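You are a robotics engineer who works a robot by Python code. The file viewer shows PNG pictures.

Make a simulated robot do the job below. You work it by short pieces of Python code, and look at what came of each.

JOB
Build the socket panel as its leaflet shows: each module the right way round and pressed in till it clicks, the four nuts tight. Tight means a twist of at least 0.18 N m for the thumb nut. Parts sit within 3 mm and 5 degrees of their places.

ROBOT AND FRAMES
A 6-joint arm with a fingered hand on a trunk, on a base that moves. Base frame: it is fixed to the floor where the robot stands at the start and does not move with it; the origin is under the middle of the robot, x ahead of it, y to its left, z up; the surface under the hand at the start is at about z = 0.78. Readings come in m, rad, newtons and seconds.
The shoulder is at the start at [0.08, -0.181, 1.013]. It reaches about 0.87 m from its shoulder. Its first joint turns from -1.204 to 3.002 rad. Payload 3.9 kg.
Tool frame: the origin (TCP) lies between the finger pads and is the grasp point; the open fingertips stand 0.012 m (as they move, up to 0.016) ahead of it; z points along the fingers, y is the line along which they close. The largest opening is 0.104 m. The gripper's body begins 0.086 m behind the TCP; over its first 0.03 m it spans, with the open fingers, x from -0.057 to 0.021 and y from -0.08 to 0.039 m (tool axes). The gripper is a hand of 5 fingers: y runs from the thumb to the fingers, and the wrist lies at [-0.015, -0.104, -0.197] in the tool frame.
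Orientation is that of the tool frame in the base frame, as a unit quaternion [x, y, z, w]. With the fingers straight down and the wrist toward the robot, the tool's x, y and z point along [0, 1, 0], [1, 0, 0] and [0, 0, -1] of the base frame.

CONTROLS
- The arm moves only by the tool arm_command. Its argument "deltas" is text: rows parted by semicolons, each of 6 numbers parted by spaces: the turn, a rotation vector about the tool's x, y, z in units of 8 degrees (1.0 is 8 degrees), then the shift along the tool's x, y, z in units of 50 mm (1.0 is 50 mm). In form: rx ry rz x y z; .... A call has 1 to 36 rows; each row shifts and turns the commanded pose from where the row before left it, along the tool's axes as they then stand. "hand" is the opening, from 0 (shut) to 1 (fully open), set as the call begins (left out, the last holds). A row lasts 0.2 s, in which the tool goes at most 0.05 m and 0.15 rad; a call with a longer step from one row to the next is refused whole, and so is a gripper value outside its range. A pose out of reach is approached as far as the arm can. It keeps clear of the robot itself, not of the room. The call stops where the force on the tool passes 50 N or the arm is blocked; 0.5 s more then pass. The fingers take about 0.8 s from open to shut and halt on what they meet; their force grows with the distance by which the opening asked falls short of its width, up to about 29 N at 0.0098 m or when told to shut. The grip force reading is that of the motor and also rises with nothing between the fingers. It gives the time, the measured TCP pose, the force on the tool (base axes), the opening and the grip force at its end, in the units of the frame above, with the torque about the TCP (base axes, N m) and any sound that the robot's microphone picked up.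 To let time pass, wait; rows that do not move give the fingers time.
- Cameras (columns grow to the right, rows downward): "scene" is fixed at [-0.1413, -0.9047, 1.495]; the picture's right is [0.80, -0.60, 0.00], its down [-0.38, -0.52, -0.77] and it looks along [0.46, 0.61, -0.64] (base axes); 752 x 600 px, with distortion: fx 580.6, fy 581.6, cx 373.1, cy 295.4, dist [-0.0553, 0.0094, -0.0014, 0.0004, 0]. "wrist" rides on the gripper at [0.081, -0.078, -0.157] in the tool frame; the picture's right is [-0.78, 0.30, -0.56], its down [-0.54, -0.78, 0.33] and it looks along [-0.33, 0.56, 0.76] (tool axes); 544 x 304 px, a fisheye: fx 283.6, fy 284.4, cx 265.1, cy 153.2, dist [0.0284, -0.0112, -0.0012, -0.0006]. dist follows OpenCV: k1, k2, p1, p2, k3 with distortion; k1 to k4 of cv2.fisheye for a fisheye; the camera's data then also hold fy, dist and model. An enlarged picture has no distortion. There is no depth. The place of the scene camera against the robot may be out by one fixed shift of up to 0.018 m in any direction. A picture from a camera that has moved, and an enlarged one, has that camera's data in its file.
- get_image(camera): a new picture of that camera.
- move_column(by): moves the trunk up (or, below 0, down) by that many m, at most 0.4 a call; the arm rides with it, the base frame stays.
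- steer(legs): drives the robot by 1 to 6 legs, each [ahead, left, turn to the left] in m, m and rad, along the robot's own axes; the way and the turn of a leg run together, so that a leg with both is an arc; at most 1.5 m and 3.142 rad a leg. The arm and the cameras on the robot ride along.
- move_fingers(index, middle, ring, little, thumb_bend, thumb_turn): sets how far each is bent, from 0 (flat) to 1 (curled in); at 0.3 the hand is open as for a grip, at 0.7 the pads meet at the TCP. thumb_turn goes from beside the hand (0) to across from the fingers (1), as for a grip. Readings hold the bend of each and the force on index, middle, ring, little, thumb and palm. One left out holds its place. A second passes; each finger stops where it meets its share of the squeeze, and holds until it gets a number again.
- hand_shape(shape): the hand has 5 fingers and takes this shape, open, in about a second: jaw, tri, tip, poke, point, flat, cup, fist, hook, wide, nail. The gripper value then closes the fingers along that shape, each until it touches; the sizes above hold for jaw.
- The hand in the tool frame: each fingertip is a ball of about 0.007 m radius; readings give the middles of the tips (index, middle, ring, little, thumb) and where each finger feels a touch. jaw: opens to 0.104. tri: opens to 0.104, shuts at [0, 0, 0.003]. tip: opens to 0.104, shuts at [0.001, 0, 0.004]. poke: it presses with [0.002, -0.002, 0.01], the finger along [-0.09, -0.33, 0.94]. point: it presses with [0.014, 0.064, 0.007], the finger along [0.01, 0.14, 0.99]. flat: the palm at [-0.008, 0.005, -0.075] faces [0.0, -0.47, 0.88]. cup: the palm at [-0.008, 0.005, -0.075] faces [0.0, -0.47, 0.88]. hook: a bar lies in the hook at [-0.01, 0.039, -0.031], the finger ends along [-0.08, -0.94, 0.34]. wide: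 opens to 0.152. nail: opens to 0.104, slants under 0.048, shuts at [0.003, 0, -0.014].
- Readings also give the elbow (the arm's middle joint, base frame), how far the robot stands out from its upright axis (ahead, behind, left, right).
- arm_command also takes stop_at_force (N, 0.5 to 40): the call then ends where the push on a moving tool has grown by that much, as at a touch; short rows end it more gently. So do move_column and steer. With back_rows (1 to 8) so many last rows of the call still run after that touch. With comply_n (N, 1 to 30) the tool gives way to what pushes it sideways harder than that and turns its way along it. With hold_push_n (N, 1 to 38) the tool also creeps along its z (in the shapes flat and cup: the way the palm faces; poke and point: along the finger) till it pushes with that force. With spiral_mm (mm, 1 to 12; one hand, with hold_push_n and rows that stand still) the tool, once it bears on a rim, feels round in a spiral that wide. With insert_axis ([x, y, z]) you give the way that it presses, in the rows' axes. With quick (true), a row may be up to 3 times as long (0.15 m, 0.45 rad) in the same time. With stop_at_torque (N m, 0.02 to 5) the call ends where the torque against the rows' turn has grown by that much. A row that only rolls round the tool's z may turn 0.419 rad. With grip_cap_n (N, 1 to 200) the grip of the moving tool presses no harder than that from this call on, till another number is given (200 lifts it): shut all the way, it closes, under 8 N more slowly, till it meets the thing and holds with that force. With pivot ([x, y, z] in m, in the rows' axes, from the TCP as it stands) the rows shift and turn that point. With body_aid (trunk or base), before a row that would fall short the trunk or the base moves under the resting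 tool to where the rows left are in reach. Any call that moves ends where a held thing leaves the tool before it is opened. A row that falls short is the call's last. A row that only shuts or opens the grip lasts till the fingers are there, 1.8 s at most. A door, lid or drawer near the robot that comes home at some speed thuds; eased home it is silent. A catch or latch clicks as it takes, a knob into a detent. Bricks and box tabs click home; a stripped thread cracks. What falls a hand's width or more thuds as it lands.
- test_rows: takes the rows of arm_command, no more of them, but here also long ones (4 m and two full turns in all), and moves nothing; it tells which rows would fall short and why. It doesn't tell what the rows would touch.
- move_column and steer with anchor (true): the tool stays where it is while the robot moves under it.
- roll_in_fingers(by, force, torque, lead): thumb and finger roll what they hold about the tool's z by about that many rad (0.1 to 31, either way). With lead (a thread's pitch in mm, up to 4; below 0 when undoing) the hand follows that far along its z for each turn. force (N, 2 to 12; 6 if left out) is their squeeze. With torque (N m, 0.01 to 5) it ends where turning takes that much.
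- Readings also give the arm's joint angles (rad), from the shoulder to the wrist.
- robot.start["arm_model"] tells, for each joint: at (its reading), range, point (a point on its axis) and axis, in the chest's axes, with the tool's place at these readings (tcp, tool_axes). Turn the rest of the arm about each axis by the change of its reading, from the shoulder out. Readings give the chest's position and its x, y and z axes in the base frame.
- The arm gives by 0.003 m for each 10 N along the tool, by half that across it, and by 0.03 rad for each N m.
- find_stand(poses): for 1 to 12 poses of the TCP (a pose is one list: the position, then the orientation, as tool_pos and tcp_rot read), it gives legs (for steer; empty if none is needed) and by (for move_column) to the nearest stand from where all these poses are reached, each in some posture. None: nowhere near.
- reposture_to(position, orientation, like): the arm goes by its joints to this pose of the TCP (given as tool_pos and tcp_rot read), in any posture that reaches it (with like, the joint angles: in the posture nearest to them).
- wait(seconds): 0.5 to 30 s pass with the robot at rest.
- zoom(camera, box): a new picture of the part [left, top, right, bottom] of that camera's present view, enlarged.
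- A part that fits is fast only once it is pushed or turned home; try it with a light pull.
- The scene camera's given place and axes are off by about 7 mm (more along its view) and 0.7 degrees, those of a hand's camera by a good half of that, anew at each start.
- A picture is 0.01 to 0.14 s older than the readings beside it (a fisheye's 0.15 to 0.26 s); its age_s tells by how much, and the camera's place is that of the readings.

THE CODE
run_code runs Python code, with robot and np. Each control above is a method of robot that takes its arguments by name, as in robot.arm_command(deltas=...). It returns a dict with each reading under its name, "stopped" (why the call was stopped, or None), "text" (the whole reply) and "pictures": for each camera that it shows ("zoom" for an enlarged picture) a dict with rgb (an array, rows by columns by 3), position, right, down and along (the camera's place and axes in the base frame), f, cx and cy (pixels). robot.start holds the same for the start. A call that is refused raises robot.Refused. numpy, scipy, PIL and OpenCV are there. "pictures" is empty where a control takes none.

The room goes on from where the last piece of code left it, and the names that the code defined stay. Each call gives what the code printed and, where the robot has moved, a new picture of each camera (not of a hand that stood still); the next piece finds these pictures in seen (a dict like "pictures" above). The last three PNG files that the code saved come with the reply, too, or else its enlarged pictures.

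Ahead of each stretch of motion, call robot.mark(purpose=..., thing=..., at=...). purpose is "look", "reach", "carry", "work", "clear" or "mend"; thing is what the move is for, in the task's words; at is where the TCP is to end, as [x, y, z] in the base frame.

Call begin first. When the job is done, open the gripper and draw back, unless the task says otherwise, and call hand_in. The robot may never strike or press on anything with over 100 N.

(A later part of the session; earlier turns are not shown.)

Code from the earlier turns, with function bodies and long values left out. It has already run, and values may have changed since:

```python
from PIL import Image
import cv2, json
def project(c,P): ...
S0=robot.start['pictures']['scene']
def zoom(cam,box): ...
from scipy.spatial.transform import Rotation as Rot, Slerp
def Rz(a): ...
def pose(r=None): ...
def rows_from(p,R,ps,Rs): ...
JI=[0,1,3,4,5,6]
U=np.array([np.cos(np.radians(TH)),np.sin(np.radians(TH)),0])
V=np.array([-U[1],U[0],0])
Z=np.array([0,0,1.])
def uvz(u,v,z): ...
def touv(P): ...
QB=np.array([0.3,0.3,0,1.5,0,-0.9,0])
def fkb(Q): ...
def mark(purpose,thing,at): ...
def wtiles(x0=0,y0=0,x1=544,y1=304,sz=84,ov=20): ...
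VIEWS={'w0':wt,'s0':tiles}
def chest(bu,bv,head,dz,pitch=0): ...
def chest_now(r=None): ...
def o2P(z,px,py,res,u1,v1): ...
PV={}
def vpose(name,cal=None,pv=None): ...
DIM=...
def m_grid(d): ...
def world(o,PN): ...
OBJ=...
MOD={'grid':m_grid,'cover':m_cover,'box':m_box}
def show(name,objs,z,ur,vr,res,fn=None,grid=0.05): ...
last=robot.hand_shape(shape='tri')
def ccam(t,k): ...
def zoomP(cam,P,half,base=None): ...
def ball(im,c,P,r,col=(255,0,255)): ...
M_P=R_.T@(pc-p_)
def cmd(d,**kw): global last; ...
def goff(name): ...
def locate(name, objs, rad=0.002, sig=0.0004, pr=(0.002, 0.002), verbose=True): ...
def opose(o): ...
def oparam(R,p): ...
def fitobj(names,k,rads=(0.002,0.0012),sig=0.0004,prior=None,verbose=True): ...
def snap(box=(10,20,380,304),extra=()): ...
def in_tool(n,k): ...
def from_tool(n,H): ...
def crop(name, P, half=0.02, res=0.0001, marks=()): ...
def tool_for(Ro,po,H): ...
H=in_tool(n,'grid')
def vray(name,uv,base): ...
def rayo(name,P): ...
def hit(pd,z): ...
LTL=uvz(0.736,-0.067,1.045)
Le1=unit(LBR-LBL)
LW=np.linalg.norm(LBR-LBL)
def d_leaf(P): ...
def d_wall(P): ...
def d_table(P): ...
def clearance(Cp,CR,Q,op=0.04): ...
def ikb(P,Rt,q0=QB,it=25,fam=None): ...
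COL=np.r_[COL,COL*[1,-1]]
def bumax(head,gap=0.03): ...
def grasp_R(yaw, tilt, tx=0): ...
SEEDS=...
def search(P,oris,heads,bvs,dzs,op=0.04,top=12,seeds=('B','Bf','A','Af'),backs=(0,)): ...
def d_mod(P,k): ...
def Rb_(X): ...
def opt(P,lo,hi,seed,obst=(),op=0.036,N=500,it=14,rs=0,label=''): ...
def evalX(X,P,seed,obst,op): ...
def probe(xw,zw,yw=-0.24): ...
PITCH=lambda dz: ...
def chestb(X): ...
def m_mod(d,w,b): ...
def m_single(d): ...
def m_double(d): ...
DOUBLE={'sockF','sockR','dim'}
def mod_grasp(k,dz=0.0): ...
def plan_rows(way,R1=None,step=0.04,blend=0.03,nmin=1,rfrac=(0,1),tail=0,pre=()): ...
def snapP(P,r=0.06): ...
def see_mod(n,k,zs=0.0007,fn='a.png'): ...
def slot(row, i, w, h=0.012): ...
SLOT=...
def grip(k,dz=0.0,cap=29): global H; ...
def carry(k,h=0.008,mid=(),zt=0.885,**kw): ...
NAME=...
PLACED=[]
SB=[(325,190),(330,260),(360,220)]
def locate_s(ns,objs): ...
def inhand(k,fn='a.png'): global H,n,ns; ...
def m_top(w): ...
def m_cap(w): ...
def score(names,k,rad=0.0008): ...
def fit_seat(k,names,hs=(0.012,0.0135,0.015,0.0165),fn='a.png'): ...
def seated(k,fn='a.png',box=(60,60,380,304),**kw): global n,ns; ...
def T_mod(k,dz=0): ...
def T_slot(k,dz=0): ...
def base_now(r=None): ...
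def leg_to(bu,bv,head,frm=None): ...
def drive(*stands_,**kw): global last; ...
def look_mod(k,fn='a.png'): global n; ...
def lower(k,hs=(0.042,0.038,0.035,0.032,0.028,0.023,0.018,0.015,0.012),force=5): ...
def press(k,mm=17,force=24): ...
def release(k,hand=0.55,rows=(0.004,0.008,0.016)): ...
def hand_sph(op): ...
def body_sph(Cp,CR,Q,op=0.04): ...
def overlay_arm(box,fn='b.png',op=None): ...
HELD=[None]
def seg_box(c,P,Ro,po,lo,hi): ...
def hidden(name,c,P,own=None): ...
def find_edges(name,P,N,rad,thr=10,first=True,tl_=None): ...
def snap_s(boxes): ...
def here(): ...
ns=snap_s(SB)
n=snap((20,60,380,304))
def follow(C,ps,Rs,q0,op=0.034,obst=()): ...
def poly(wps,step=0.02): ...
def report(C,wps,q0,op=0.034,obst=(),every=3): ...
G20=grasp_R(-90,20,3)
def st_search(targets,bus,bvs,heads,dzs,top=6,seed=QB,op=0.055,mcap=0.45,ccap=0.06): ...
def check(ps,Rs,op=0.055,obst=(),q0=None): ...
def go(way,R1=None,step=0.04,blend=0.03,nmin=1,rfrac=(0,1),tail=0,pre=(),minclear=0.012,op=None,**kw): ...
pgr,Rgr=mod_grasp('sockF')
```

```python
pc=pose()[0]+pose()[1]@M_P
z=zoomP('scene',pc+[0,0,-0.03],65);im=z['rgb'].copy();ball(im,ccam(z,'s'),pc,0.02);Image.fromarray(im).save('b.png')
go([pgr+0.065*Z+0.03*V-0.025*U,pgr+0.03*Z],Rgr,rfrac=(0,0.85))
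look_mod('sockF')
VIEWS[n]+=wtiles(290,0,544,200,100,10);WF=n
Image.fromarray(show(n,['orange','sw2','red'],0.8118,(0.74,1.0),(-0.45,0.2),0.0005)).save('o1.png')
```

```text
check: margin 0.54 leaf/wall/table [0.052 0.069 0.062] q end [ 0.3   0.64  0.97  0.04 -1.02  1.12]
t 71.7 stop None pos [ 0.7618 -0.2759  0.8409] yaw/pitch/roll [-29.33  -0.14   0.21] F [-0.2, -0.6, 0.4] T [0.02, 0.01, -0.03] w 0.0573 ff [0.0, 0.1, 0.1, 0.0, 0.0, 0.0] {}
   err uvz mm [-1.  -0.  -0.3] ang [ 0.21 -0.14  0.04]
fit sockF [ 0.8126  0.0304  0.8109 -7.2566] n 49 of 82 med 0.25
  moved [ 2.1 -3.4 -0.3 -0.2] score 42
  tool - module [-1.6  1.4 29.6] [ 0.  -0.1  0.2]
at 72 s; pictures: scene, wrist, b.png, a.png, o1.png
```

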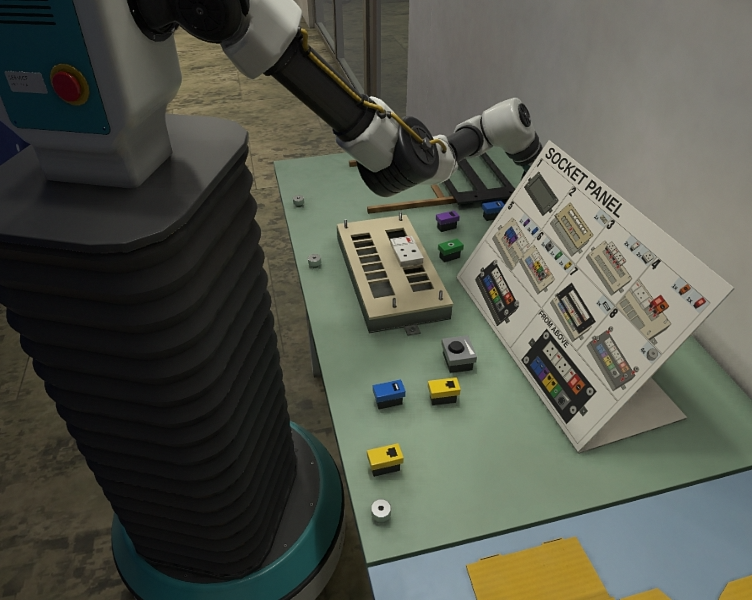

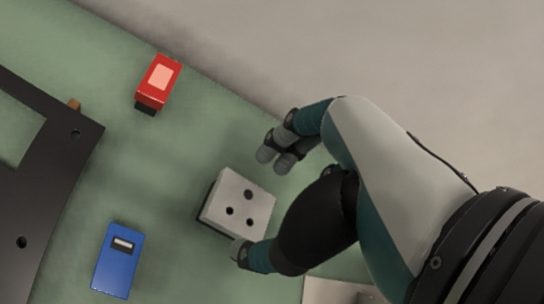

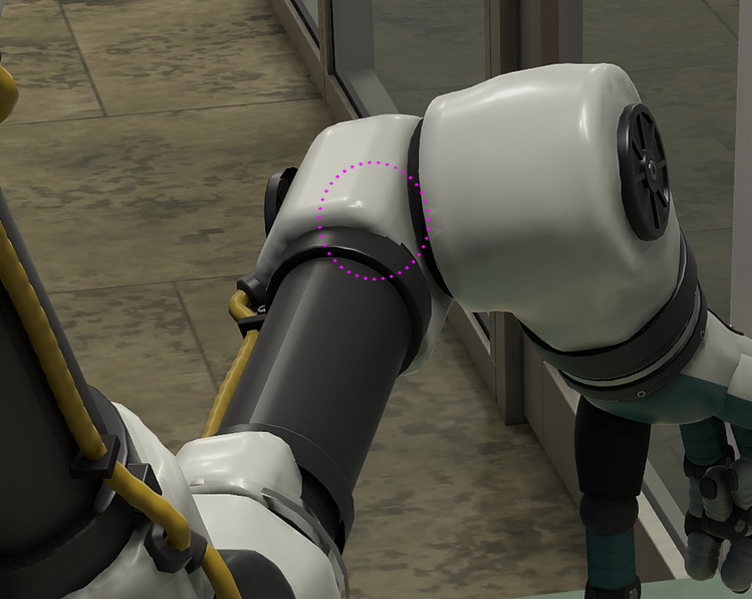

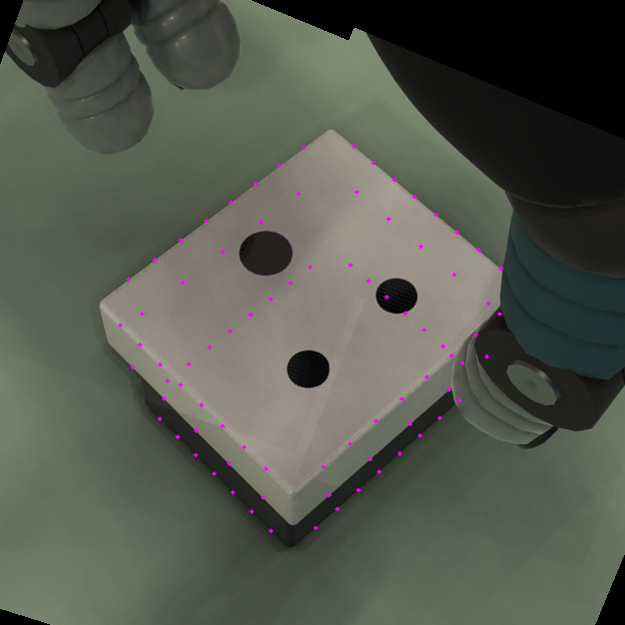

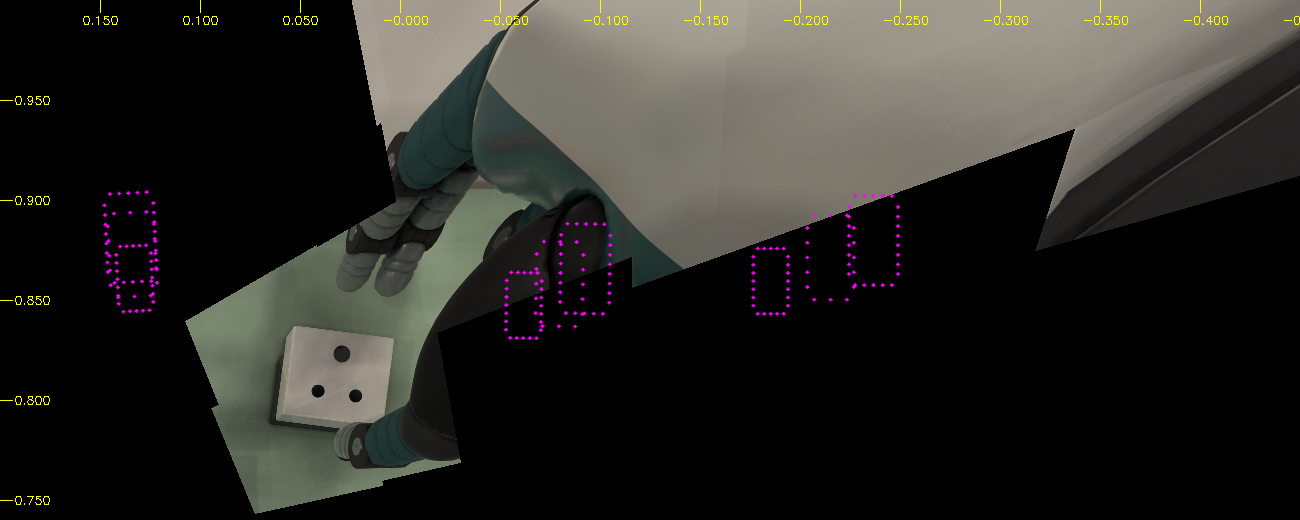

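```python
def refit_grid(ns):
    PV[ns]=np.zeros(6);g0=OBJ['grid'].copy();fitobj(ns,'grid',(0.0012,0.001),prior=(np.r_[g0[:2],0.8171,g0[3]],np.array([.001,.001,.00005,.5])))
    for k in PLACED: OBJ[k]=oparam(*slot(*SLOT[k],0.013));MOD[k]=m_top('m2' if k in DOUBLE else 'm1')
def inhand(k,fn='a.png',box=(20,60,380,304),pri=(.003,.003,.003,4,2,2)):
    global H,n,ns
    n=snap(box);ns=snap_s(SB);HELD[0]=k;OBJ[k]=from_tool(n,H)
    refit_grid(ns);locate(n,['grid'],0.003)
    OBJ[k]=from_tool(n,H);x0=OBJ[k].copy()
    fitobj([n,ns],k,(0.002,0.0012,0.001),sig=0.0006,prior=(x0,np.array(pri)))
    H=in_tool(n,k);Ro,po=opose(OBJ[k]);Rs_,ps_=slot(*SLOT[k],0)
    print('  H',(H[1]*1000).round(1),'bottom - window',((po-0.032*Ro[:,2]-ps_)@Rs_*1000).round(2),'yaw,tilts',(OBJ[k][3:]-[OBJ['grid'][3],0,0]).round(1),'score',round(score([n],k)),round(score([ns],k)))
    P=np.r_[world(OBJ[k],MOD[k](DIM))[0],world(OBJ['grid'],m_grid(DIM))[0]]
    Image.fromarray(np.hstack([crop(v_,po-0.02*Z,0.048,0.00013,P[~hidden(v_,vpose(v_)[1],P)])[:735,:735] for v_ in(n,ns)])).save(fn)
def seated(k,fn='a.png',box=(20,60,380,304),hs=(0.013,0.0145,0.016)):
    global n,ns
    n=snap(box);ns=snap_s(SB);HELD[0]=None
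    if k not in PLACED: PLACED.append(k)
    OBJ[k]=oparam(*slot(*SLOT[k],0.013))
    refit_grid(ns);locate(n,['grid'],0.003);fit_seat(k,[n,ns],fn=fn,hs=hs)
grip('sockF',0.001)
assert min(last['finger forces'][0],last['finger forces'][1])>6
carry('sockF',h=0.016,zt=0.89);inhand('sockF')
```

```text
check: margin 0.52 leaf/wall/table [0.048 0.067 0.033] q end [ 0.35  0.6   0.82 -0.02 -0.92  1.12]
t 72.6 stop None pos [ 0.7619 -0.2783  0.8127] yaw/pitch/roll [-29.33   0.34  -0.33] F [-0.4, 0.1, 0.5] T [0.02, 0.01, 0.03] w 0.0573 ff [0.1, 0.0, 0.0, 0.1, 0.0, 0.0] {}
   err uvz mm [-2.1  1.2  0.8] ang [-0.33  0.34  0.23]
t 74.2 stop None pos [ 0.7616 -0.2786  0.8129] yaw/pitch/roll [-29.49   0.24  -0.27] F [-0.3, -0.1, 0.2] T [-0.03, 0.03, 0.02] w 0.0347 ff [14.6, 13.3, 0.0, 0.0, 27.8, 0.1] {}
  >> ['mean force: [0.15, 0.02, -0.06]', 'touch: [[0.0087, 0.0217, 0.0037], [-0.0094, 0.022, 0.0036], -, -, [0.0011, -0.0229, 0.0026]]']
[[0.0086, 0.0262, 0.0031], [-0.0097, 0.0265, 0.0044], [-0.0251, -0.0074, -0.0593], [-0.036, -0.0074, -0.0654], [0.0, -0.0274, 0.0021]]
   check: margin 0.42 leaf/wall/table [0.045 0.081 0.051] q end [-0.32  0.16  2.05 -0.44 -1.48  1.19]
t 77.9 stop None pos [ 0.4801 -0.1529  0.8652] yaw/pitch/roll [-22.84  -0.45   0.16] F [-0.7, -0.4, 0.3] T [0.02, -0.03, 0.0] w 0.0343 ff [14.4, 13.1, 0.0, 0.0, 27.6, 0.0] {}
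  >> ['touch: [[0.0094, 0.0219, 0.0044], [-0.0097, 0.022, 0.0041], -, -, [-0.0002, -0.0232, 0.0023]]']
   err uvz mm [ 0.8 -0.9 -0.9] ang [ 0.16 -0.45 -0.06]
fit grid [ 0.4648 -0.0361  0.8171 -0.4871] n 169 of 214 med 0.13
locate w41 55 0.78 [ 0.5  0.2 -0.4 -0.6 -0.5 -0.7]
fit sockF [ 0.5021  0.0426  0.8644 -0.911   0.2947  0.9258] n 51 of 164 med 0.53
  H [ 0.8 -1.   0. ] bottom - window [ 0.14  1.21 15.29] yaw,tilts [-0.4  0.3  0.9] score 21 10
at 78 s; pictures: scene, wrist, a.png
```

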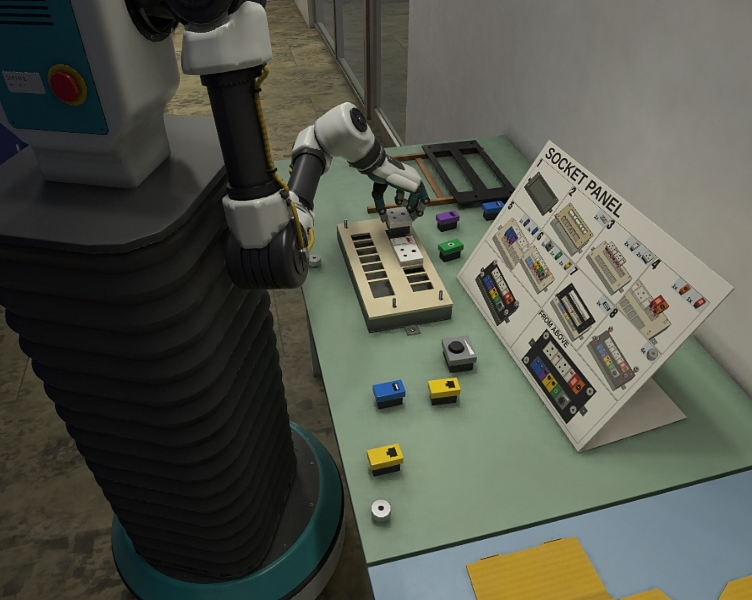

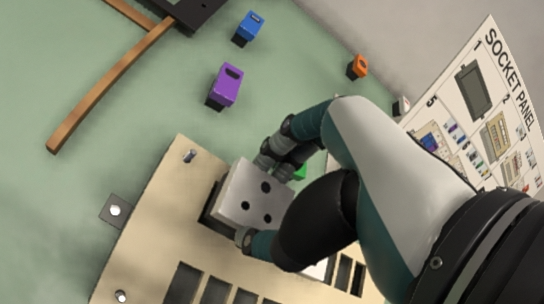

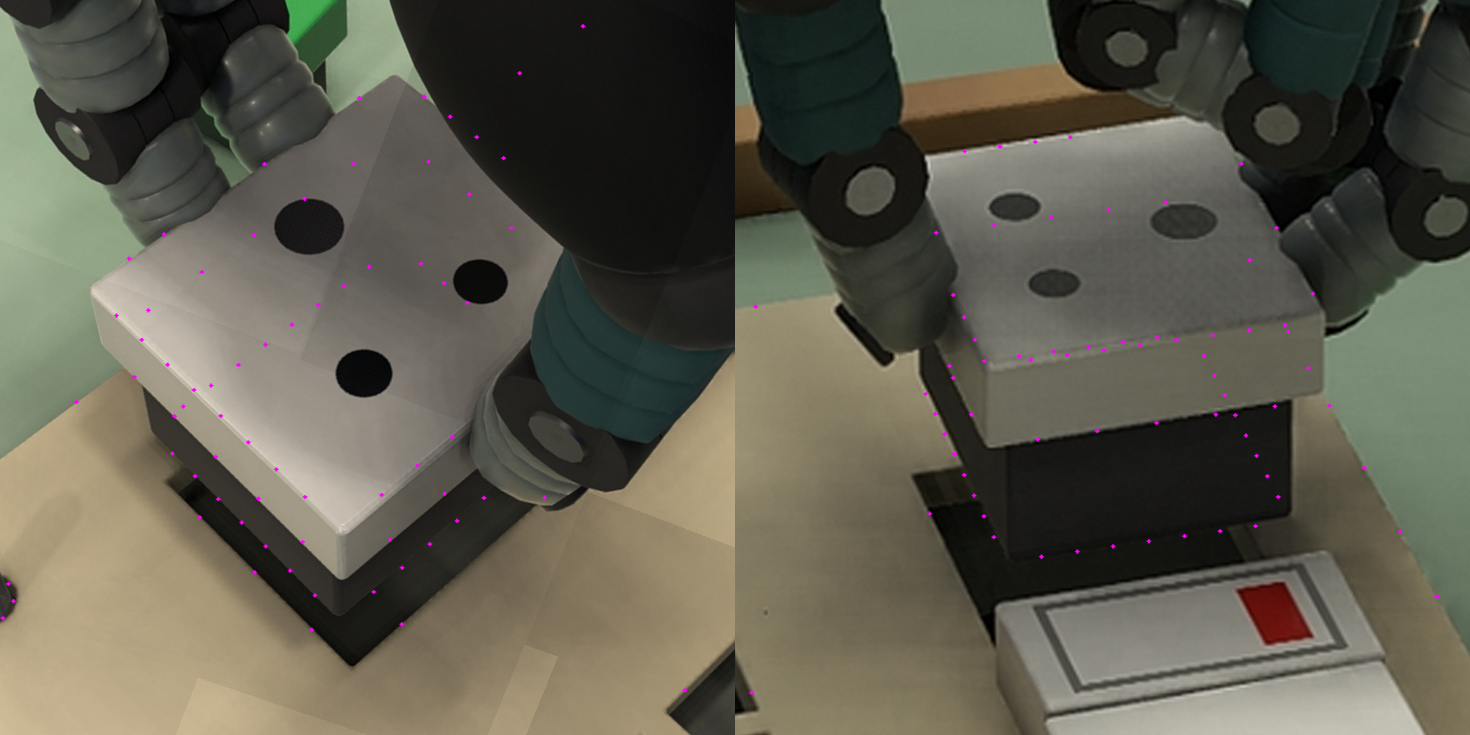

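```python
HS=(0.052,0.047,0.042,0.038,0.035,0.032,0.028,0.023,0.018,0.015,0.012)
def lower(k,hs=HS,force=6):
    p,R=here();ps=[];Rs=[];h0=(opose(OBJ[k])[1]-slot(*SLOT[k],0)[1])[2]
    for h in hs:
        if h>h0+0.0005: continue
        pt,Rt=tool_for(*slot(*SLOT[k],h),H);ps.append(pt);Rs.append(Rt)
    cmd(rows_from(p,R,ps,Rs),stop_at_force=force)
    p2,R2=pose();h=((p2+R2@H[1])[2]-OBJ['grid'][2]);print('  top above grid about',round(h*1000,1));return h
HEARD={'sw1':'snap','sockR':'snap'}
def insert(k,mm=14,force=18):
    h=lower(k);hd=last.get('heard')
    if h>0.023: print('NOT IN');return False
    press(k,mm,force);hd=hd or last.get('heard');HEARD[k]=hd
    if not hd: print('NO SNAP');return False
    return True
if insert('sockF'):
    release('sockF',rows=(0.004,0.012,0.025,0.025));seated('sockF')
```

```text
t 80.2 stop None pos [ 0.4794 -0.1528  0.8308] yaw/pitch/roll [-22.18  -1.08  -0.38] F [-0.8, -1.3, 1.4] T [0.0, 0.03, -0.02] w 0.0343 ff [14.5, 13.6, 0.0, 0.1, 27.8, 0.1] {}
  >> ['touch: [[0.0083, 0.022, 0.0044], [-0.0091, 0.0221, 0.0047], -, -, [0.0002, -0.0231, 0.0031]]']
  top above grid about 13.7
t 81.9 stop stopped in row 6: the force on the tool changed by as much as was asked; the commanded pose now lies on the row's line, as far along as the tool got pos [ 0.4802 -0.1523  0.8295] yaw/pitch/roll [-22.18  -0.7   -0.22] F [-0.8, -1.0, 3.2] T [0.02, 0.07, -0.04] w 0.034 ff [15.3, 14.2, 0.0, 0.1, 29.3, 0.0] {'heard': 'snap'}
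  >> ['touch: [[0.0083, 0.0218, 0.0042], [-0.0098, 0.0214, 0.0038], -, -, [-0.0002, -0.023, 0.0022]]', 'heard: snap', "stopped in row 6: the force on the tool changed by as much as was asked; the commanded pose now lies on the row's line, as far along as the tool got"]
  top above grid about 12.4 heard snap
t 83.2 stop None pos [ 0.4779 -0.1522  0.8949] yaw/pitch/roll [-22.02  -0.89  -0.5 ] F [0.3, -0.2, 0.5] T [-0.01, -0.01, -0.02] w 0.0581 ff [0.1, 0.1, 0.0, 0.1, 0.0, 0.0] {}
fit grid [ 0.4639 -0.0363  0.8171 -0.4716] n 181 of 214 med 0.14
locate w43 62 0.31 [-0.3  0.5  0.3 -1.1  1.  -0.6]
  seat sockF score 46 top - window [ 0.24 -0.02 13.06] yaw,tilts [ 0.2 -0.   1.2]
at 83 s; pictures: scene, wrist, a.png
```

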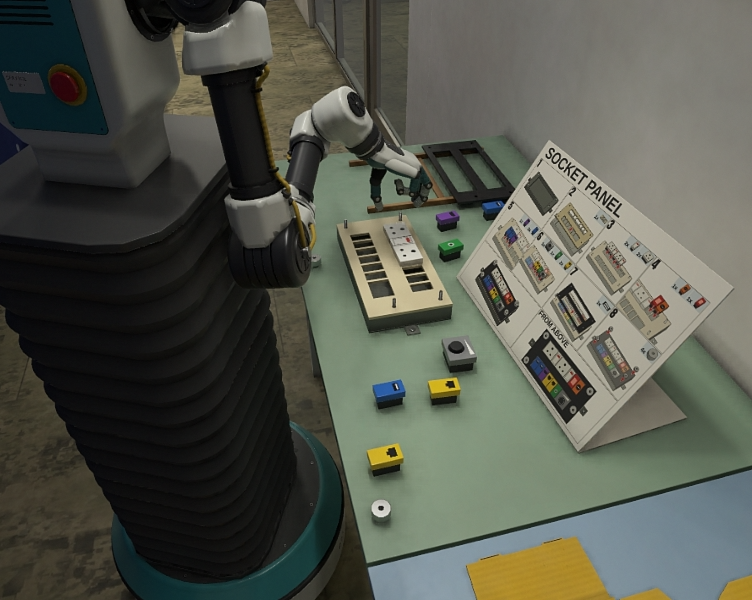

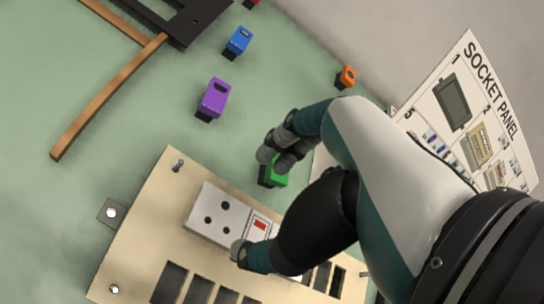

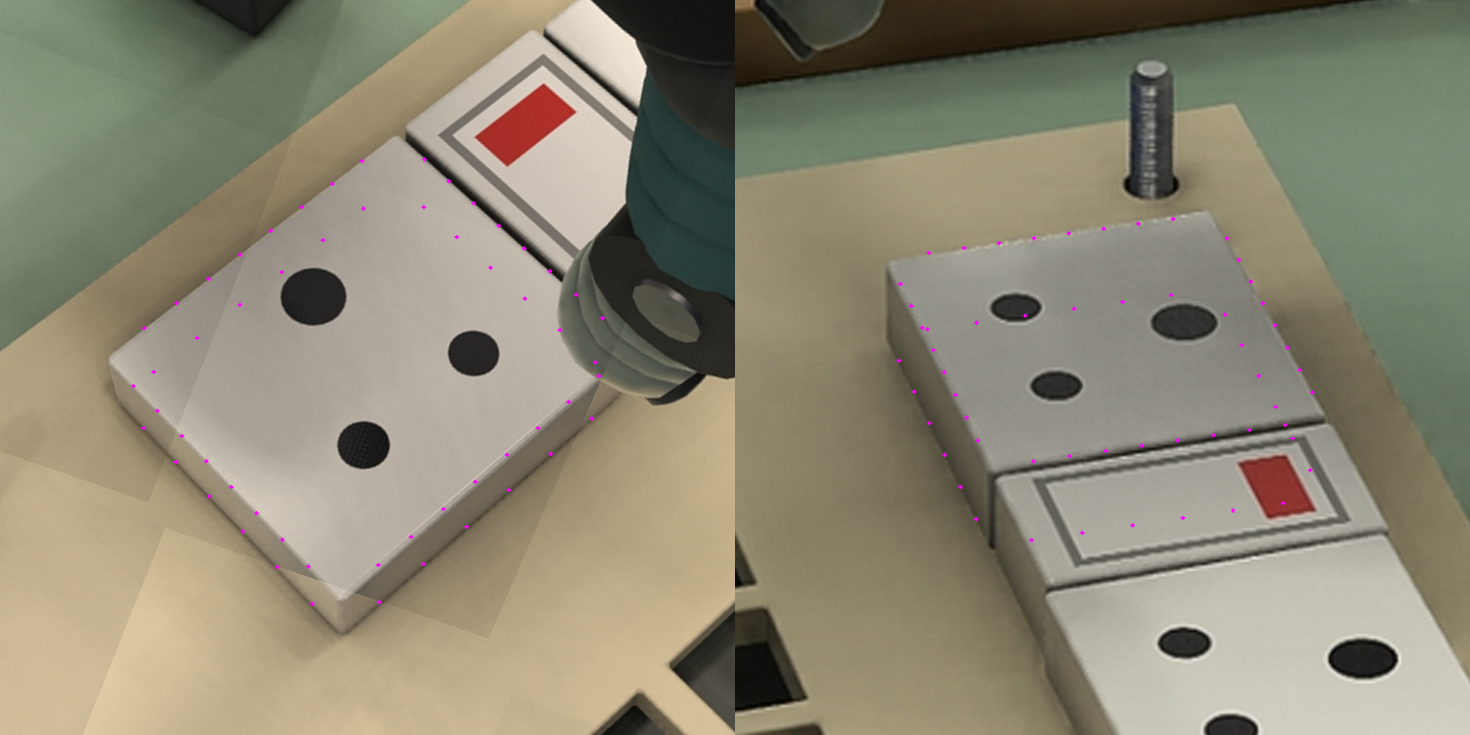

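```python
VIEWS['w41']+=[]
zz=[zoom('wrist',[320,40,400,120]),zoom('wrist',[360,70,440,150])];VIEWS[n]+=zz
fitobj(['w4','w5'],'sw2',(0.003,0.002),sig=0.0006,prior=(np.array([.88,-.2365,.8118,0]),np.array([.01,.01,.0003,5])))
fitobj(['w2','w4','w5',n],'orange',(0.003,0.002),sig=0.0006,prior=(np.array([.8656,-.0918,.8118,0]),np.array([.01,.01,.0003,5])))
# leaflet's top edge from the scene and this wrist view
VIEWS[n]+=[zoom('wrist',b) for b in([430,0,510,80],[464,50,544,130],[464,110,544,190])]
VIEWS['s0b']=[zoom('scene',[x,y,x+125,y+100]) for x,y in[(500,110),(590,170),(627,240)]]
ims=[crop(v_,P,0.03,0.00015,[P])[:400,:400] for v_,P in[(n,LTL),('s0b',LTL),('w1',LTL),('s0b',LTL+LW*Le1),('s0',LTL+LW*Le1)]]
ims.append(crop(n,LTL+0.17*Le1,0.03,0.00015,[LTL+0.17*Le1])[:400,:400])
Image.fromarray(np.vstack([np.hstack(ims[:3]),np.hstack(ims[3:])])).save('a.png')
print('table edge',[touv(hit(vray('s1',uv,S0),0.78)).round(4).tolist() for uv in[(274,161),(366,566)]],[touv(hit(rayo('w1',o2P(.81,*uv,.00075,1,.55)),0.78)).round(4).tolist() for uv in[(110,929),(700,935),(1270,942)]])
z=zoom('scene',[0,100,400,420]);im=cv2.resize(z['rgb'],None,fx=1.6,fy=1.6);c=ccam(z,'s');c=dict(c,f=c['f']*1.6,cx=c['cx']*1.6+.3,cy=c['cy']*1.6+.3)
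bx,by,bh=last['robot x, y, heading']
for h in(0.78,1.06):
    for q in project(c,np.c_[COL,np.full(8,h)]@Rz(np.degrees(bh)).T+[bx,by,0]): cv2.circle(im,(int(q[0]),int(q[1])),3,(255,0,255) if h<1 else (0,255,255),-1)
Image.fromarray(im).save('b.png')
```

```text
fit sw2 [ 0.8799 -0.2354  0.8118  0.8755] n 70 of 132 med 0.22
fit orange [ 0.8657 -0.0922  0.8122 -1.5789] n 163 of 264 med 0.49
table edge [[0.3005, 0.5039, 0.78], [0.2883, -0.5783, 0.78]] [[0.2988, 0.502, 0.78], [0.2954, 0.038, 0.78], [0.2912, -0.407, 0.78]]
at 83 s; pictures: a.png, b.png
```

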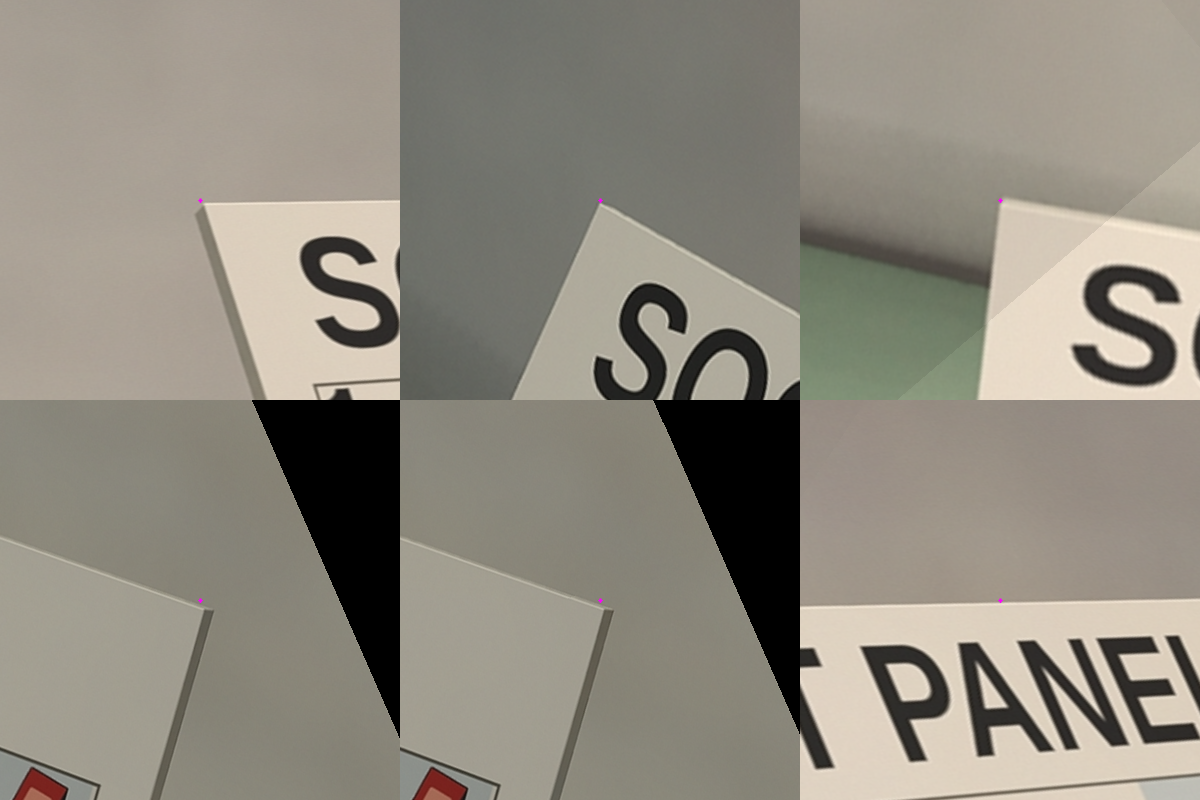

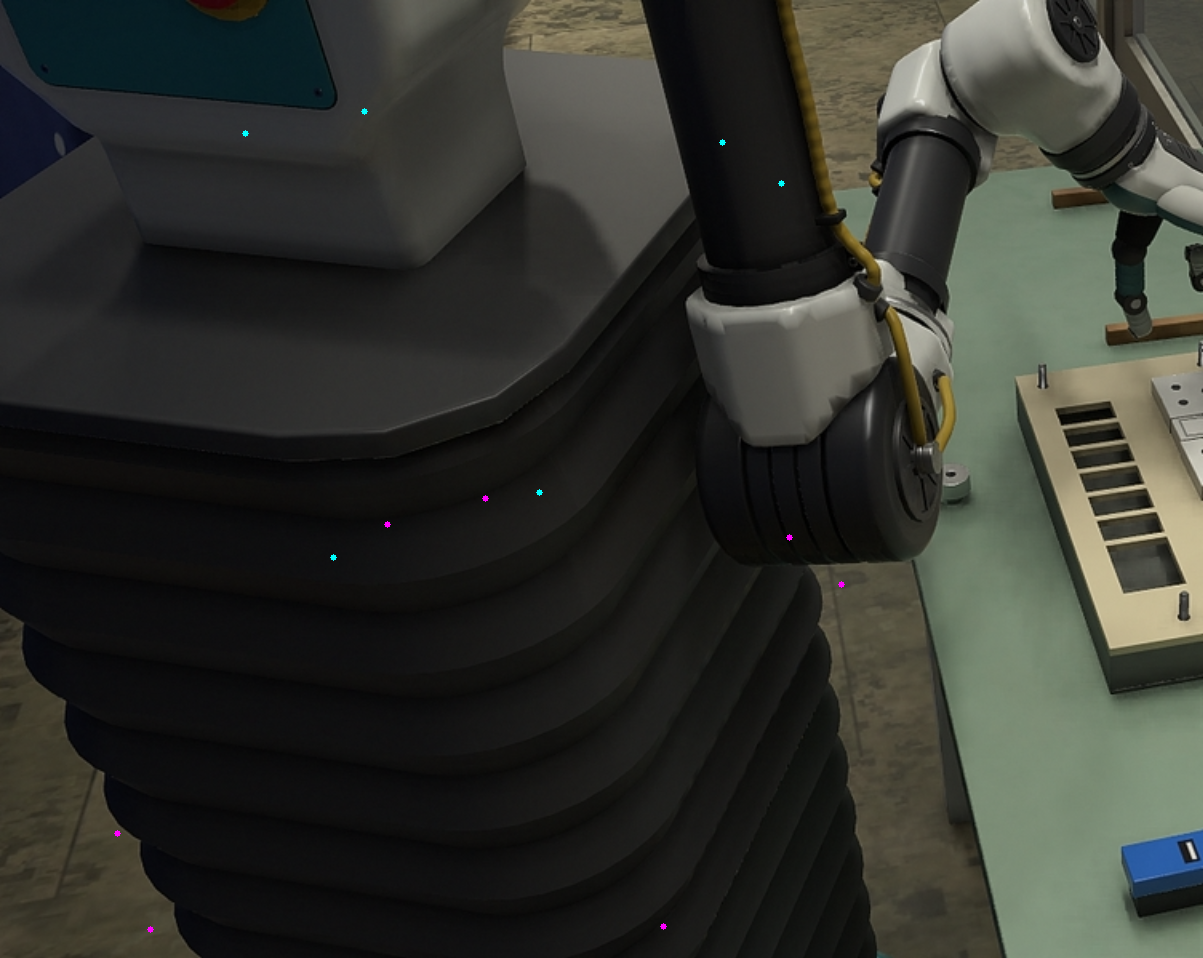

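```python
GAP=0.022
def opt2(Ps,lo,hi,seed,op=0.036,N=300,it=14,rs=0,label='',mmin=0.16,obst=()):
    rs=np.random.RandomState(rs);lo=np.array(lo,float);hi=np.array(hi,float);X=lo+rs.rand(N*3,7)*(hi-lo)
    def ev(X,Q0_):
        out=[];Q=Q0_
        for P in Ps:
            sc,Q,m,cl,bu=evalX(X,P,Q,obst,op);sc=(cl+np.array([0,0.002,0.015]+[0.01]*len(obst))).min(1)+np.minimum(m-mmin,0)*0.15-0.1*(m<0);out.append((sc,Q,m,cl,bu))
        return np.min([o[0] for o in out],0),out
    sc,out=ev(X,seed)
    for i in range(it):
        top=np.argsort(-sc)[:25];Xt,Qt=X[top],out[0][1][top];j=rs.randint(0,25,N)
        X=np.r_[Xt,np.clip(Xt[j]+rs.randn(N,7)*(hi-lo)*0.12*0.8**i,lo,hi)];sc,out=ev(X,np.r_[Qt,Qt[j]])
    i=np.argmax(sc);print(label,'sc %.3f head %.1f bu %.3f bv %.3f dz %.3f ori'%(sc[i],X[i,0],out[0][4][i],X[i,2],X[i,3]),X[i,4:].round(1))
    for o in out: print('      q',o[1][i,JI].round(2),'m %.2f'%o[2][i],o[3][i].round(3))
    return X[i],out[0][1][i]
pk=uvz(0.88,-0.2355,0.811)
for du in(0,-0.008):
    for dzr in[(0.2,0.32),(0.3,0.3001)]:
        X,q=opt2([pk+du*U,pk+du*U+0.045*Z],[55,0,-0.35,dzr[0],-90,5,0],[75,0.05,0.0,dzr[1],-90,30,5],SEEDS['G'],label='du %.3f'%du)
```

```text
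du 0.000 sc 0.013 head 67.1 bu 0.100 bv -0.156 dz 0.296 ori [-90.   18.2   0.5]
      q [-0.53  1.13  0.47 -2.06  1.03 -0.77] m 0.17 [0.014 0.011 0.027]
      q [-0.94  1.3   0.7  -1.7   0.99 -0.65] m 0.17 [0.013 0.011 0.072]
du 0.000 sc 0.013 head 64.2 bu 0.104 bv -0.096 dz 0.300 ori [-90.   18.4   0. ]
      q [-0.58  1.11  0.46 -2.04  0.96 -0.81] m 0.16 [0.013 0.011 0.028]
      q [-0.99  1.28  0.7  -1.7   0.92 -0.68] m 0.16 [0.013 0.011 0.073]
du -0.008 sc 0.012 head 63.2 bu 0.100 bv -0.151 dz 0.300 ori [-90.   15.3   2. ]
      q [-0.4   1.13  0.47 -2.14  1.07 -0.84] m 0.17 [0.014 0.011 0.027]
      q [-0.78  1.29  0.7  -1.81  1.05 -0.72] m 0.18 [0.012 0.011 0.072]
du -0.008 sc 0.013 head 62.8 bu 0.101 bv -0.101 dz 0.300 ori [-90.   15.7   0. ]
      q [-0.51  1.12  0.46 -2.07  1.01 -0.86] m 0.16 [0.013 0.011 0.028]
      q [-0.92  1.29  0.69 -1.72  0.98 -0.74] m 0.18 [0.013 0.011 0.073]
at 83 s; pictures: none, as the robot has not moved
```

```python
_hs=hand_sph
def hand_sph(op):
    P,r=_hs(op);r=r.copy();r[-2]=0.002;r[-1]=0.002;return P,r
for du in(0,-0.006):
    for dzr in[(0.22,0.32),(0.3,0.3001)]:
        X,q=opt2([pk+du*U,pk+du*U+0.04*Z],[55,0,-0.35,dzr[0],-90,0,0],[75,0.05,0.0,dzr[1],-90,30,5],SEEDS['G'],label='du %.3f'%du,mmin=0.13)
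def who(C,p,R,q0,op=0.036):
    Qs,ms,cl=follow(C,[p],[R],q0,op);S,r=body_sph(C[0][None],C[1][None],Qs,op);S=S[0];nh=len(hand_sph(op)[1])
    for nm,d in(('leaf',d_leaf(S)-r),('wall',d_wall(S)-r)):
        print(nm,[(int(i-nh),round(float(d[i]),3)) for i in np.argsort(d)[:5]])
    print(Qs[0,JI].round(2),ms)
C=chest(0.105,-0.15,66,0.3,0)
for dz_ in(0,0.04): who(C,pk+dz_*Z,grasp_R(-90,15,2),SEEDS['G'])
```

```text
du 0.000 sc 0.022 head 67.6 bu 0.110 bv -0.126 dz 0.301 ori [-90.   15.4   0.7]
      q [-0.63  1.11  0.46 -1.93  0.99 -0.84] m 0.16 [0.022 0.02  0.028]
      q [-1.01  1.26  0.68 -1.62  0.94 -0.74] m 0.14 [0.022 0.02  0.068]
du 0.000 sc 0.022 head 67.4 bu 0.109 bv -0.132 dz 0.300 ori [-90.   15.3   1. ]
      q [-0.62  1.12  0.46 -1.94  1.   -0.85] m 0.16 [0.022 0.02  0.028]
      q [-0.99  1.26  0.67 -1.62  0.95 -0.74] m 0.16 [0.022 0.02  0.068]
du -0.006 sc 0.022 head 67.1 bu 0.108 bv -0.131 dz 0.304 ori [-90.   13.3   1.5]
      q [-0.59  1.11  0.44 -1.92  1.01 -0.9 ] m 0.14 [0.023 0.02  0.028]
      q [-0.96  1.26  0.66 -1.61  0.97 -0.79] m 0.19 [0.022 0.02  0.068]
du -0.006 sc 0.023 head 67.4 bu 0.109 bv -0.125 dz 0.300 ori [-90.   13.6   0. ]
      q [-0.63  1.12  0.46 -1.92  1.02 -0.87] m 0.16 [0.023 0.021 0.029]
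      q [-1.    1.26  0.68 -1.61  0.97 -0.77] m 0.15 [0.023 0.021 0.069]
leaf [(6, 0.02), (5, 0.023), (7, 0.024), (8, 0.035), (4, 0.036)]
wall [(-2, 0.02), (-27, 0.048), (-26, 0.049), (-25, 0.05), (-23, 0.053)]
[-0.49  1.12  0.43 -2.03  1.03 -0.87] [0.12893054]
leaf [(12, 0.022), (11, 0.033), (10, 0.048), (-3, 0.055), (8, 0.057)]
wall [(-2, 0.02), (-27, 0.048), (-26, 0.049), (9, 0.049), (-25, 0.05)]
[-0.85  1.27  0.65 -1.72  1.01 -0.76] [0.20360677]
at 83 s; pictures: none, as the robot has not moved
```

```python
GR=grasp_R(-90,14,1)
C0=chest(0.108,0.09,67.3,0.3,0);pe=uvz(0.88,-0.005,0.853)
qe=follow(C0,[pe],[GR],SEEDS['G'])[0][0]
print('backwards from the entry')
Qs=report(C0,[(pe,GR),(uvz(0.83,0.12,0.87),GR),(uvz(0.72,0.27,0.9),GR)],qe)
qr=Qs[-1]
def joint_path(C,qa,qb,op=0.1):
    Q=qa+(qb-qa)*np.linspace(0,1,13)[:,None];S,r=body_sph(np.tile(C[0],(13,1)),np.tile(C[1],(13,1,1)),Q,op);p=C[0]+fkb(Q)[0]@C[1].T
    print(touv(p).round(2).tolist());print('leaf %.3f wall %.3f table %.3f'%((d_leaf(S)-r).min(),(d_wall(S)-r).min(),(d_table(S)-r).min()))
joint_path(C0,np.array(last['joint angles']),qr)
print('placing')
pl=slot(*SLOT['sw2'],0.026)[1]
_=st_search([(pl,GR),(pl+0.05*Z,GR),(pl+0.05*Z+0.1*V,GR)],np.arange(-0.3,0.11,0.03),np.arange(-0.4,0.2,0.04),[67.3],[0.3],top=8,seed=np.array([-0.6,1.0,0,1.2,-1.9,1.3,-0.3]),op=0.036)
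```

```text
backwards from the entry
[ 0.88  -0.005  0.853] [-0.94  1.27  0.65 -1.64  0.99 -0.78] m 0.20 [0.119 0.018 0.07 ]
[0.859 0.049 0.86 ] [-1.02  1.38  0.82 -1.6   1.03 -0.61] m 0.09 [0.13  0.04  0.077]
[0.837 0.102 0.868] [-0.96  1.44  0.93 -1.65  1.12 -0.48] m 0.03 [0.155 0.062 0.085]
[0.808 0.15  0.876] [-0.85  1.47  1.04 -1.73  1.24 -0.35] m 0.00 [0.186 0.091 0.093]
[0.775 0.195 0.885] [-0.64  1.41  1.15 -1.9   1.43 -0.26] m 0.06 [0.223 0.124 0.102]
[0.742 0.24  0.894] [-0.38  1.3   1.23 -2.11  1.66 -0.22] m 0.17 [0.215 0.158 0.111]
[0.72 0.27 0.9 ] [-0.22  1.21  1.27 -2.23  1.8  -0.21] m 0.20 [0.207 0.18  0.117]
min margin 0.00 min clear [0.119 0.018 0.07 ] max step 0.09
[[0.47, 0.38, 0.9], [0.51, 0.43, 0.93], [0.53, 0.48, 0.97], [0.53, 0.52, 1.01], [0.51, 0.55, 1.03], [0.49, 0.57, 1.02], [0.46, 0.57, 1.0], [0.46, 0.56, 0.95], [0.47, 0.53, 0.9], [0.52, 0.47, 0.86], [0.58, 0.41, 0.84], [0.65, 0.34, 0.85], [0.72, 0.27, 0.9]]
leaf 0.182 wall 0.180 table 0.018
placing
[-0.18 -0.2  67.3   0.3 ] m [0.33 0.14 0.18] clear [0.095 0.12  0.14 ]
[-0.27 -0.12 67.3   0.3 ] m [0.19 0.14 0.13] clear [0.095 0.12  0.14 ]
[-0.24 -0.16 67.3   0.3 ] m [0.32 0.15 0.13] clear [0.095 0.12  0.14 ]
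[-0.15 -0.2  67.3   0.3 ] m [0.31 0.07 0.14] clear [0.095 0.12  0.14 ]
[-0.15 -0.24 67.3   0.3 ] m [0.32 0.25 0.06] clear [0.095 0.12  0.14 ]
[-0.12 -0.24 67.3   0.3 ] m [0.28 0.23 0.06] clear [0.095 0.12  0.14 ]
[-0.21 -0.2  67.3   0.3 ] m [0.36 0.2  0.05] clear [0.095 0.12  0.14 ]
[-0.27 -0.08 67.3   0.3 ] m [0.26 0.04 0.27] clear [0.095 0.12  0.14 ]
at 83 s; pictures: none, as the robot has not moved
```

```python
GO=grasp_R(-90,18,0)
def T_side(k,R,dz=0): return opose(OBJ[k])[1]+dz*Z,Rz(OBJ[k][3])@R
def T_sslot(k,R,dz=0): return slot(*SLOT[k],0.024+dz)[1],R
sd=np.array([0,0.8,0,1.2,0.3,-1.2,2.6])
for nm,T in[('place sw2',[T_sslot('sw2',GR),T_sslot('sw2',GR,0.06)]),('orange',[T_side('orange',GO),T_side('orange',GO,0.06),T_sslot('orange',GO),T_sslot('orange',GO,0.06),T_sslot('sw2',GR)]),('red',[T_side('red',GO),T_side('red',GO,0.06),T_sslot('red',GO),T_sslot('red',GO,0.06)]),
   ('all',[T_side('orange',GO),T_side('orange',GO,0.06),T_side('red',GO),T_sslot('orange',GO),T_sslot('orange',GO,0.06),T_sslot('sw2',GR),T_sslot('sw2',GR,0.06)])]:
    print(nm);_=st_search(T,np.arange(0.03,0.115,0.02),np.arange(-0.2,0.3,0.04),range(-10,75,7),[0.3],top=4,seed=sd,op=0.036,mcap=0.3,ccap=0.025)
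```

```text
place sw2
[  0.03   0.28 -10.     0.3 ] m [0.49 0.32] clear [0.094 0.124]
[  0.03   0.16 -10.     0.3 ] m [0.36 0.31] clear [0.094 0.124]
[  0.05   0.16 -10.     0.3 ] m [0.35 0.31] clear [0.094 0.124]
[  0.07   0.16 -10.     0.3 ] m [0.33 0.31] clear [0.094 0.124]
orange
[ 0.07  0.   39.    0.3 ] m [-0.04  0.14  0.06 -0.04 -0.01] clear [0.052 0.041 0.095 0.119 0.088]
[ 0.07  0.04 32.    0.3 ] m [-0.05 -0.    0.13 -0.01  0.02] clear [0.049 0.043 0.095 0.122 0.094]
[ 0.07  0.   32.    0.3 ] m [-0.06 -0.04  0.07 -0.04  0.  ] clear [0.045 0.044 0.095 0.11  0.094]
[ 0.07 -0.08 32.    0.3 ] m [-0.06 -0.03  0.04 -0.05 -0.  ] clear [0.024 0.024 0.095 0.107 0.093]
red
[ 0.07  0.16 25.    0.3 ] m [-0.08 -0.05  0.07 -0.05] clear [0.106 0.083 0.094 0.141]
[ 0.07  0.2  18.    0.3 ] m [-0.09 -0.06  0.19 -0.03] clear [0.112 0.09  0.094 0.14 ]
[ 0.07  0.04 39.    0.3 ] m [-0.09 -0.06  0.04 -0.07] clear [0.104 0.09  0.094 0.127]
[ 0.07  0.12 25.    0.3 ] m [-0.09 -0.06  0.22  0.02] clear [0.114 0.093 0.094 0.123]
all
[ 0.07  0.2  18.    0.3 ] m [-0.09 -0.05 -0.09  0.05 -0.09  0.29 -0.02] clear [0.054 0.042 0.112 0.095 0.146 0.094 0.127]
[ 0.07  0.12 25.    0.3 ] m [-0.06 -0.01 -0.09  0.14 -0.08  0.14 -0.01] clear [0.05  0.033 0.114 0.095 0.134 0.094 0.122]
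[ 0.07  0.16 18.    0.3 ] m [-0.08 -0.04 -0.09  0.25 -0.03  0.2   0.04] clear [0.048 0.04  0.119 0.095 0.131 0.094 0.124]
[ 0.07  0.2  11.    0.3 ] m [-0.09 -0.06 -0.1   0.39 -0.03  0.27  0.11] clear [0.044 0.036 0.126 0.095 0.127 0.094 0.124]
at 83 s; pictures: none, as the robot has not moved
```

```python
for du in(0,-0.008):
    X,q=opt2([pk+du*U,pk+du*U+0.04*Z],[50,0,-0.33,0.24,90,-30,-3],[75,0.05,0.0,0.32,90,0,6],SEEDS['D'],label='sw2 D du %.3f'%du,mmin=0.13)
C=chest(0.105,-0.22,66,0.3,0)
for dz_ in(0,0.04): who(C,pk+dz_*Z,grasp_R(90,-17,2),SEEDS['D'])
pn=uvz(0.871,-0.316,0.7955)
X,q=opt2([pn,pn+0.02*Z],[50,0,-0.3,0.2,40,-40,0],[75,0.05,0.0,0.32,170,20,10],SEEDS['D'],label='nut D',mmin=0.13)
X,q=opt2([pn,pn+0.02*Z],[50,0,-0.3,0.2,-130,-20,0],[75,0.05,0.0,0.32,-20,30,10],SEEDS['G'],label='nut G',mmin=0.13)
X,q=opt2([pn,pn+0.02*Z],[50,0,-0.3,0.3,-130,-20,0],[75,0.05,0.0,0.3001,-20,30,10],SEEDS['G'],label='nut G',mmin=0.13)
GD=grasp_R(90,-17,2)
_=st_search([T_sslot('sw2',GD),T_sslot('sw2',GD,0.06),T_sslot('orange',GD,0.06)],np.arange(-0.15,0.115,0.03),np.arange(-0.45,0.1,0.04),[67],[0.3],top=5,seed=np.array([0,0.8,0,1.5,1,-1,-1.]),op=0.036)
```

```text
sw2 D du 0.000 sc 0.016 head 58.1 bu 0.094 bv -0.227 dz 0.288 ori [ 90.  -16.1   5.8]
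      q [-0.23  1.15  0.46  2.28 -0.82 -1.82] m 0.16 [0.016 0.014 0.028]
      q [-0.67  1.33  0.71  2.73 -0.68 -1.82] m 0.13 [0.026 0.014 0.068]
sw2 D du -0.008 sc 0.020 head 60.6 bu 0.097 bv -0.258 dz 0.288 ori [ 90.  -11.5   5.7]
      q [-0.23  1.16  0.45  2.26 -0.87 -1.73] m 0.15 [0.02  0.018 0.028]
      q [-0.68  1.34  0.71  2.72 -0.73 -1.73] m 0.13 [0.025 0.018 0.068]
leaf [(6, 0.018), (7, 0.022), (5, 0.022), (8, 0.032), (4, 0.036)]
wall [(-16, 0.024), (-14, 0.029), (-13, 0.03), (-12, 0.036), (-17, 0.037)]
[-0.35  1.09  0.16  2.65 -0.97 -2.11] [-0.01024446]
leaf [(-2, 0.03), (12, 0.048), (11, 0.055), (-1, 0.059), (10, 0.065)]
wall [(-16, 0.015), (-14, 0.016), (-13, 0.024), (-15, 0.025), (-12, 0.027)]
[-0.87  1.24  0.51  2.86 -0.84 -2.12] [-0.10503394]
nut D sc 0.016 head 60.0 bu 0.097 bv -0.300 dz 0.236 ori [102.  -11.7  10. ]
      q [-0.5   1.28  0.54  2.54 -0.95 -1.93] m 0.19 [0.016 0.025 0.01 ]
      q [-0.73  1.37  0.62  2.8  -0.91 -1.96] m 0.06 [0.038 0.025 0.03 ]
nut G sc 0.025 head 67.5 bu 0.109 bv -0.288 dz 0.264 ori [-57.7  -2.1   6.3]
      q [-0.78  1.24  0.62 -1.63  0.91 -1.47] m 0.23 [0.025 0.023 0.012]
      q [-1.02  1.34  0.71 -1.41  0.84 -1.44] m 0.13 [0.027 0.023 0.032]
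nut G sc 0.017 head 67.7 bu 0.110 bv -0.258 dz 0.300 ori [-40.6  -5.7   5.9]
      q [-0.68  1.12  0.51 -1.78  0.77 -1.81] m 0.21 [0.017 0.015 0.012]
      q [-0.86  1.2   0.62 -1.65  0.75 -1.74] m 0.27 [0.018 0.015 0.032]
[-0.15 -0.45 67.    0.3 ] m [0.55 0.39 0.04] clear [0.095 0.124 0.123]
[ 0.   -0.45 67.    0.3 ] m [ 0.74  0.56 -0.  ] clear [0.095 0.124 0.123]
[-0.12 -0.45 67.    0.3 ] m [ 0.56  0.39 -0.  ] clear [0.095 0.124 0.12 ]
[-0.09 -0.45 67.    0.3 ] m [ 0.59  0.4  -0.01] clear [0.095 0.124 0.119]
[-3.0e-02 -4.5e-01  6.7e+01  3.0e-01] m [ 0.68  0.49 -0.01] clear [0.095 0.124 0.124]
at 83 s; pictures: none, as the robot has not moved
```

```python
for txm in(-6,-10,-14):
    for du in(0,-0.008):
        X,q=opt2([pk+du*U,pk+du*U+0.042*Z],[-15,0,0.1,-0.06,-90,10,txm],[40,0.05,0.4,0.12,-90,45,0],SEEDS['L'],label='sw2 L du %.3f'%du,mmin=0.13,obst=['orange','red'])
```

```text
sw2 L du 0.000 sc 0.018 head 11.4 bu 0.075 bv 0.284 dz -0.013 ori [-90.   19.3  -6. ]
      q [ 1.28  1.02  0.47 -0.18 -1.23  1.49] m 0.17 [0.018 0.029 0.031 0.083 0.193]
      q [ 1.43  1.02  0.43 -0.28 -1.26  1.43] m 0.13 [0.018 0.029 0.073 0.101 0.217]
sw2 L du -0.008 sc 0.017 head 9.9 bu 0.076 bv 0.283 dz -0.012 ori [-90.   16.6  -6. ]
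      q [ 1.31  0.98  0.47 -0.22 -1.27  1.46] m 0.17 [0.018 0.029 0.032 0.084 0.195]
      q [ 1.46  0.98  0.43 -0.31 -1.3   1.39] m 0.13 [0.017 0.029 0.074 0.101 0.219]
sw2 L du 0.000 sc 0.025 head 9.1 bu 0.076 bv 0.284 dz -0.060 ori [-90.   18.1 -10. ]
      q [ 1.43  0.97  0.52 -0.34 -1.32  1.44] m 0.22 [0.025 0.024 0.034 0.077 0.176]
      q [ 1.62  0.96  0.43 -0.47 -1.32  1.37] m 0.13 [0.026 0.024 0.076 0.099 0.2  ]
sw2 L du -0.008 sc 0.026 head 12.1 bu 0.076 bv 0.284 dz -0.000 ori [-90.   15.6 -10. ]
      q [ 1.25  1.    0.43 -0.27 -1.23  1.52] m 0.13 [0.026 0.025 0.034 0.078 0.181]
      q [ 1.36  1.01  0.43 -0.33 -1.28  1.45] m 0.13 [0.026 0.025 0.076 0.099 0.205]
sw2 L du 0.000 sc 0.030 head 14.4 bu 0.071 bv 0.290 dz 0.000 ori [-90.   20.5 -14. ]
      q [ 1.13  1.05  0.44 -0.25 -1.16  1.65] m 0.14 [0.033 0.028 0.032 0.071 0.165]
      q [ 1.22  1.07  0.47 -0.29 -1.22  1.58] m 0.17 [0.03  0.028 0.074 0.097 0.188]
sw2 L du -0.008 sc 0.029 head 6.8 bu 0.076 bv 0.282 dz -0.000 ori [-90.   17.  -13.7]
      q [ 1.3   0.86  0.44 -0.43 -1.23  1.59] m 0.14 [0.03  0.027 0.032 0.072 0.167]
      q [ 1.38  0.87  0.47 -0.46 -1.29  1.52] m 0.17 [0.029 0.027 0.074 0.097 0.191]
at 83 s; pictures: none, as the robot has not moved
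```

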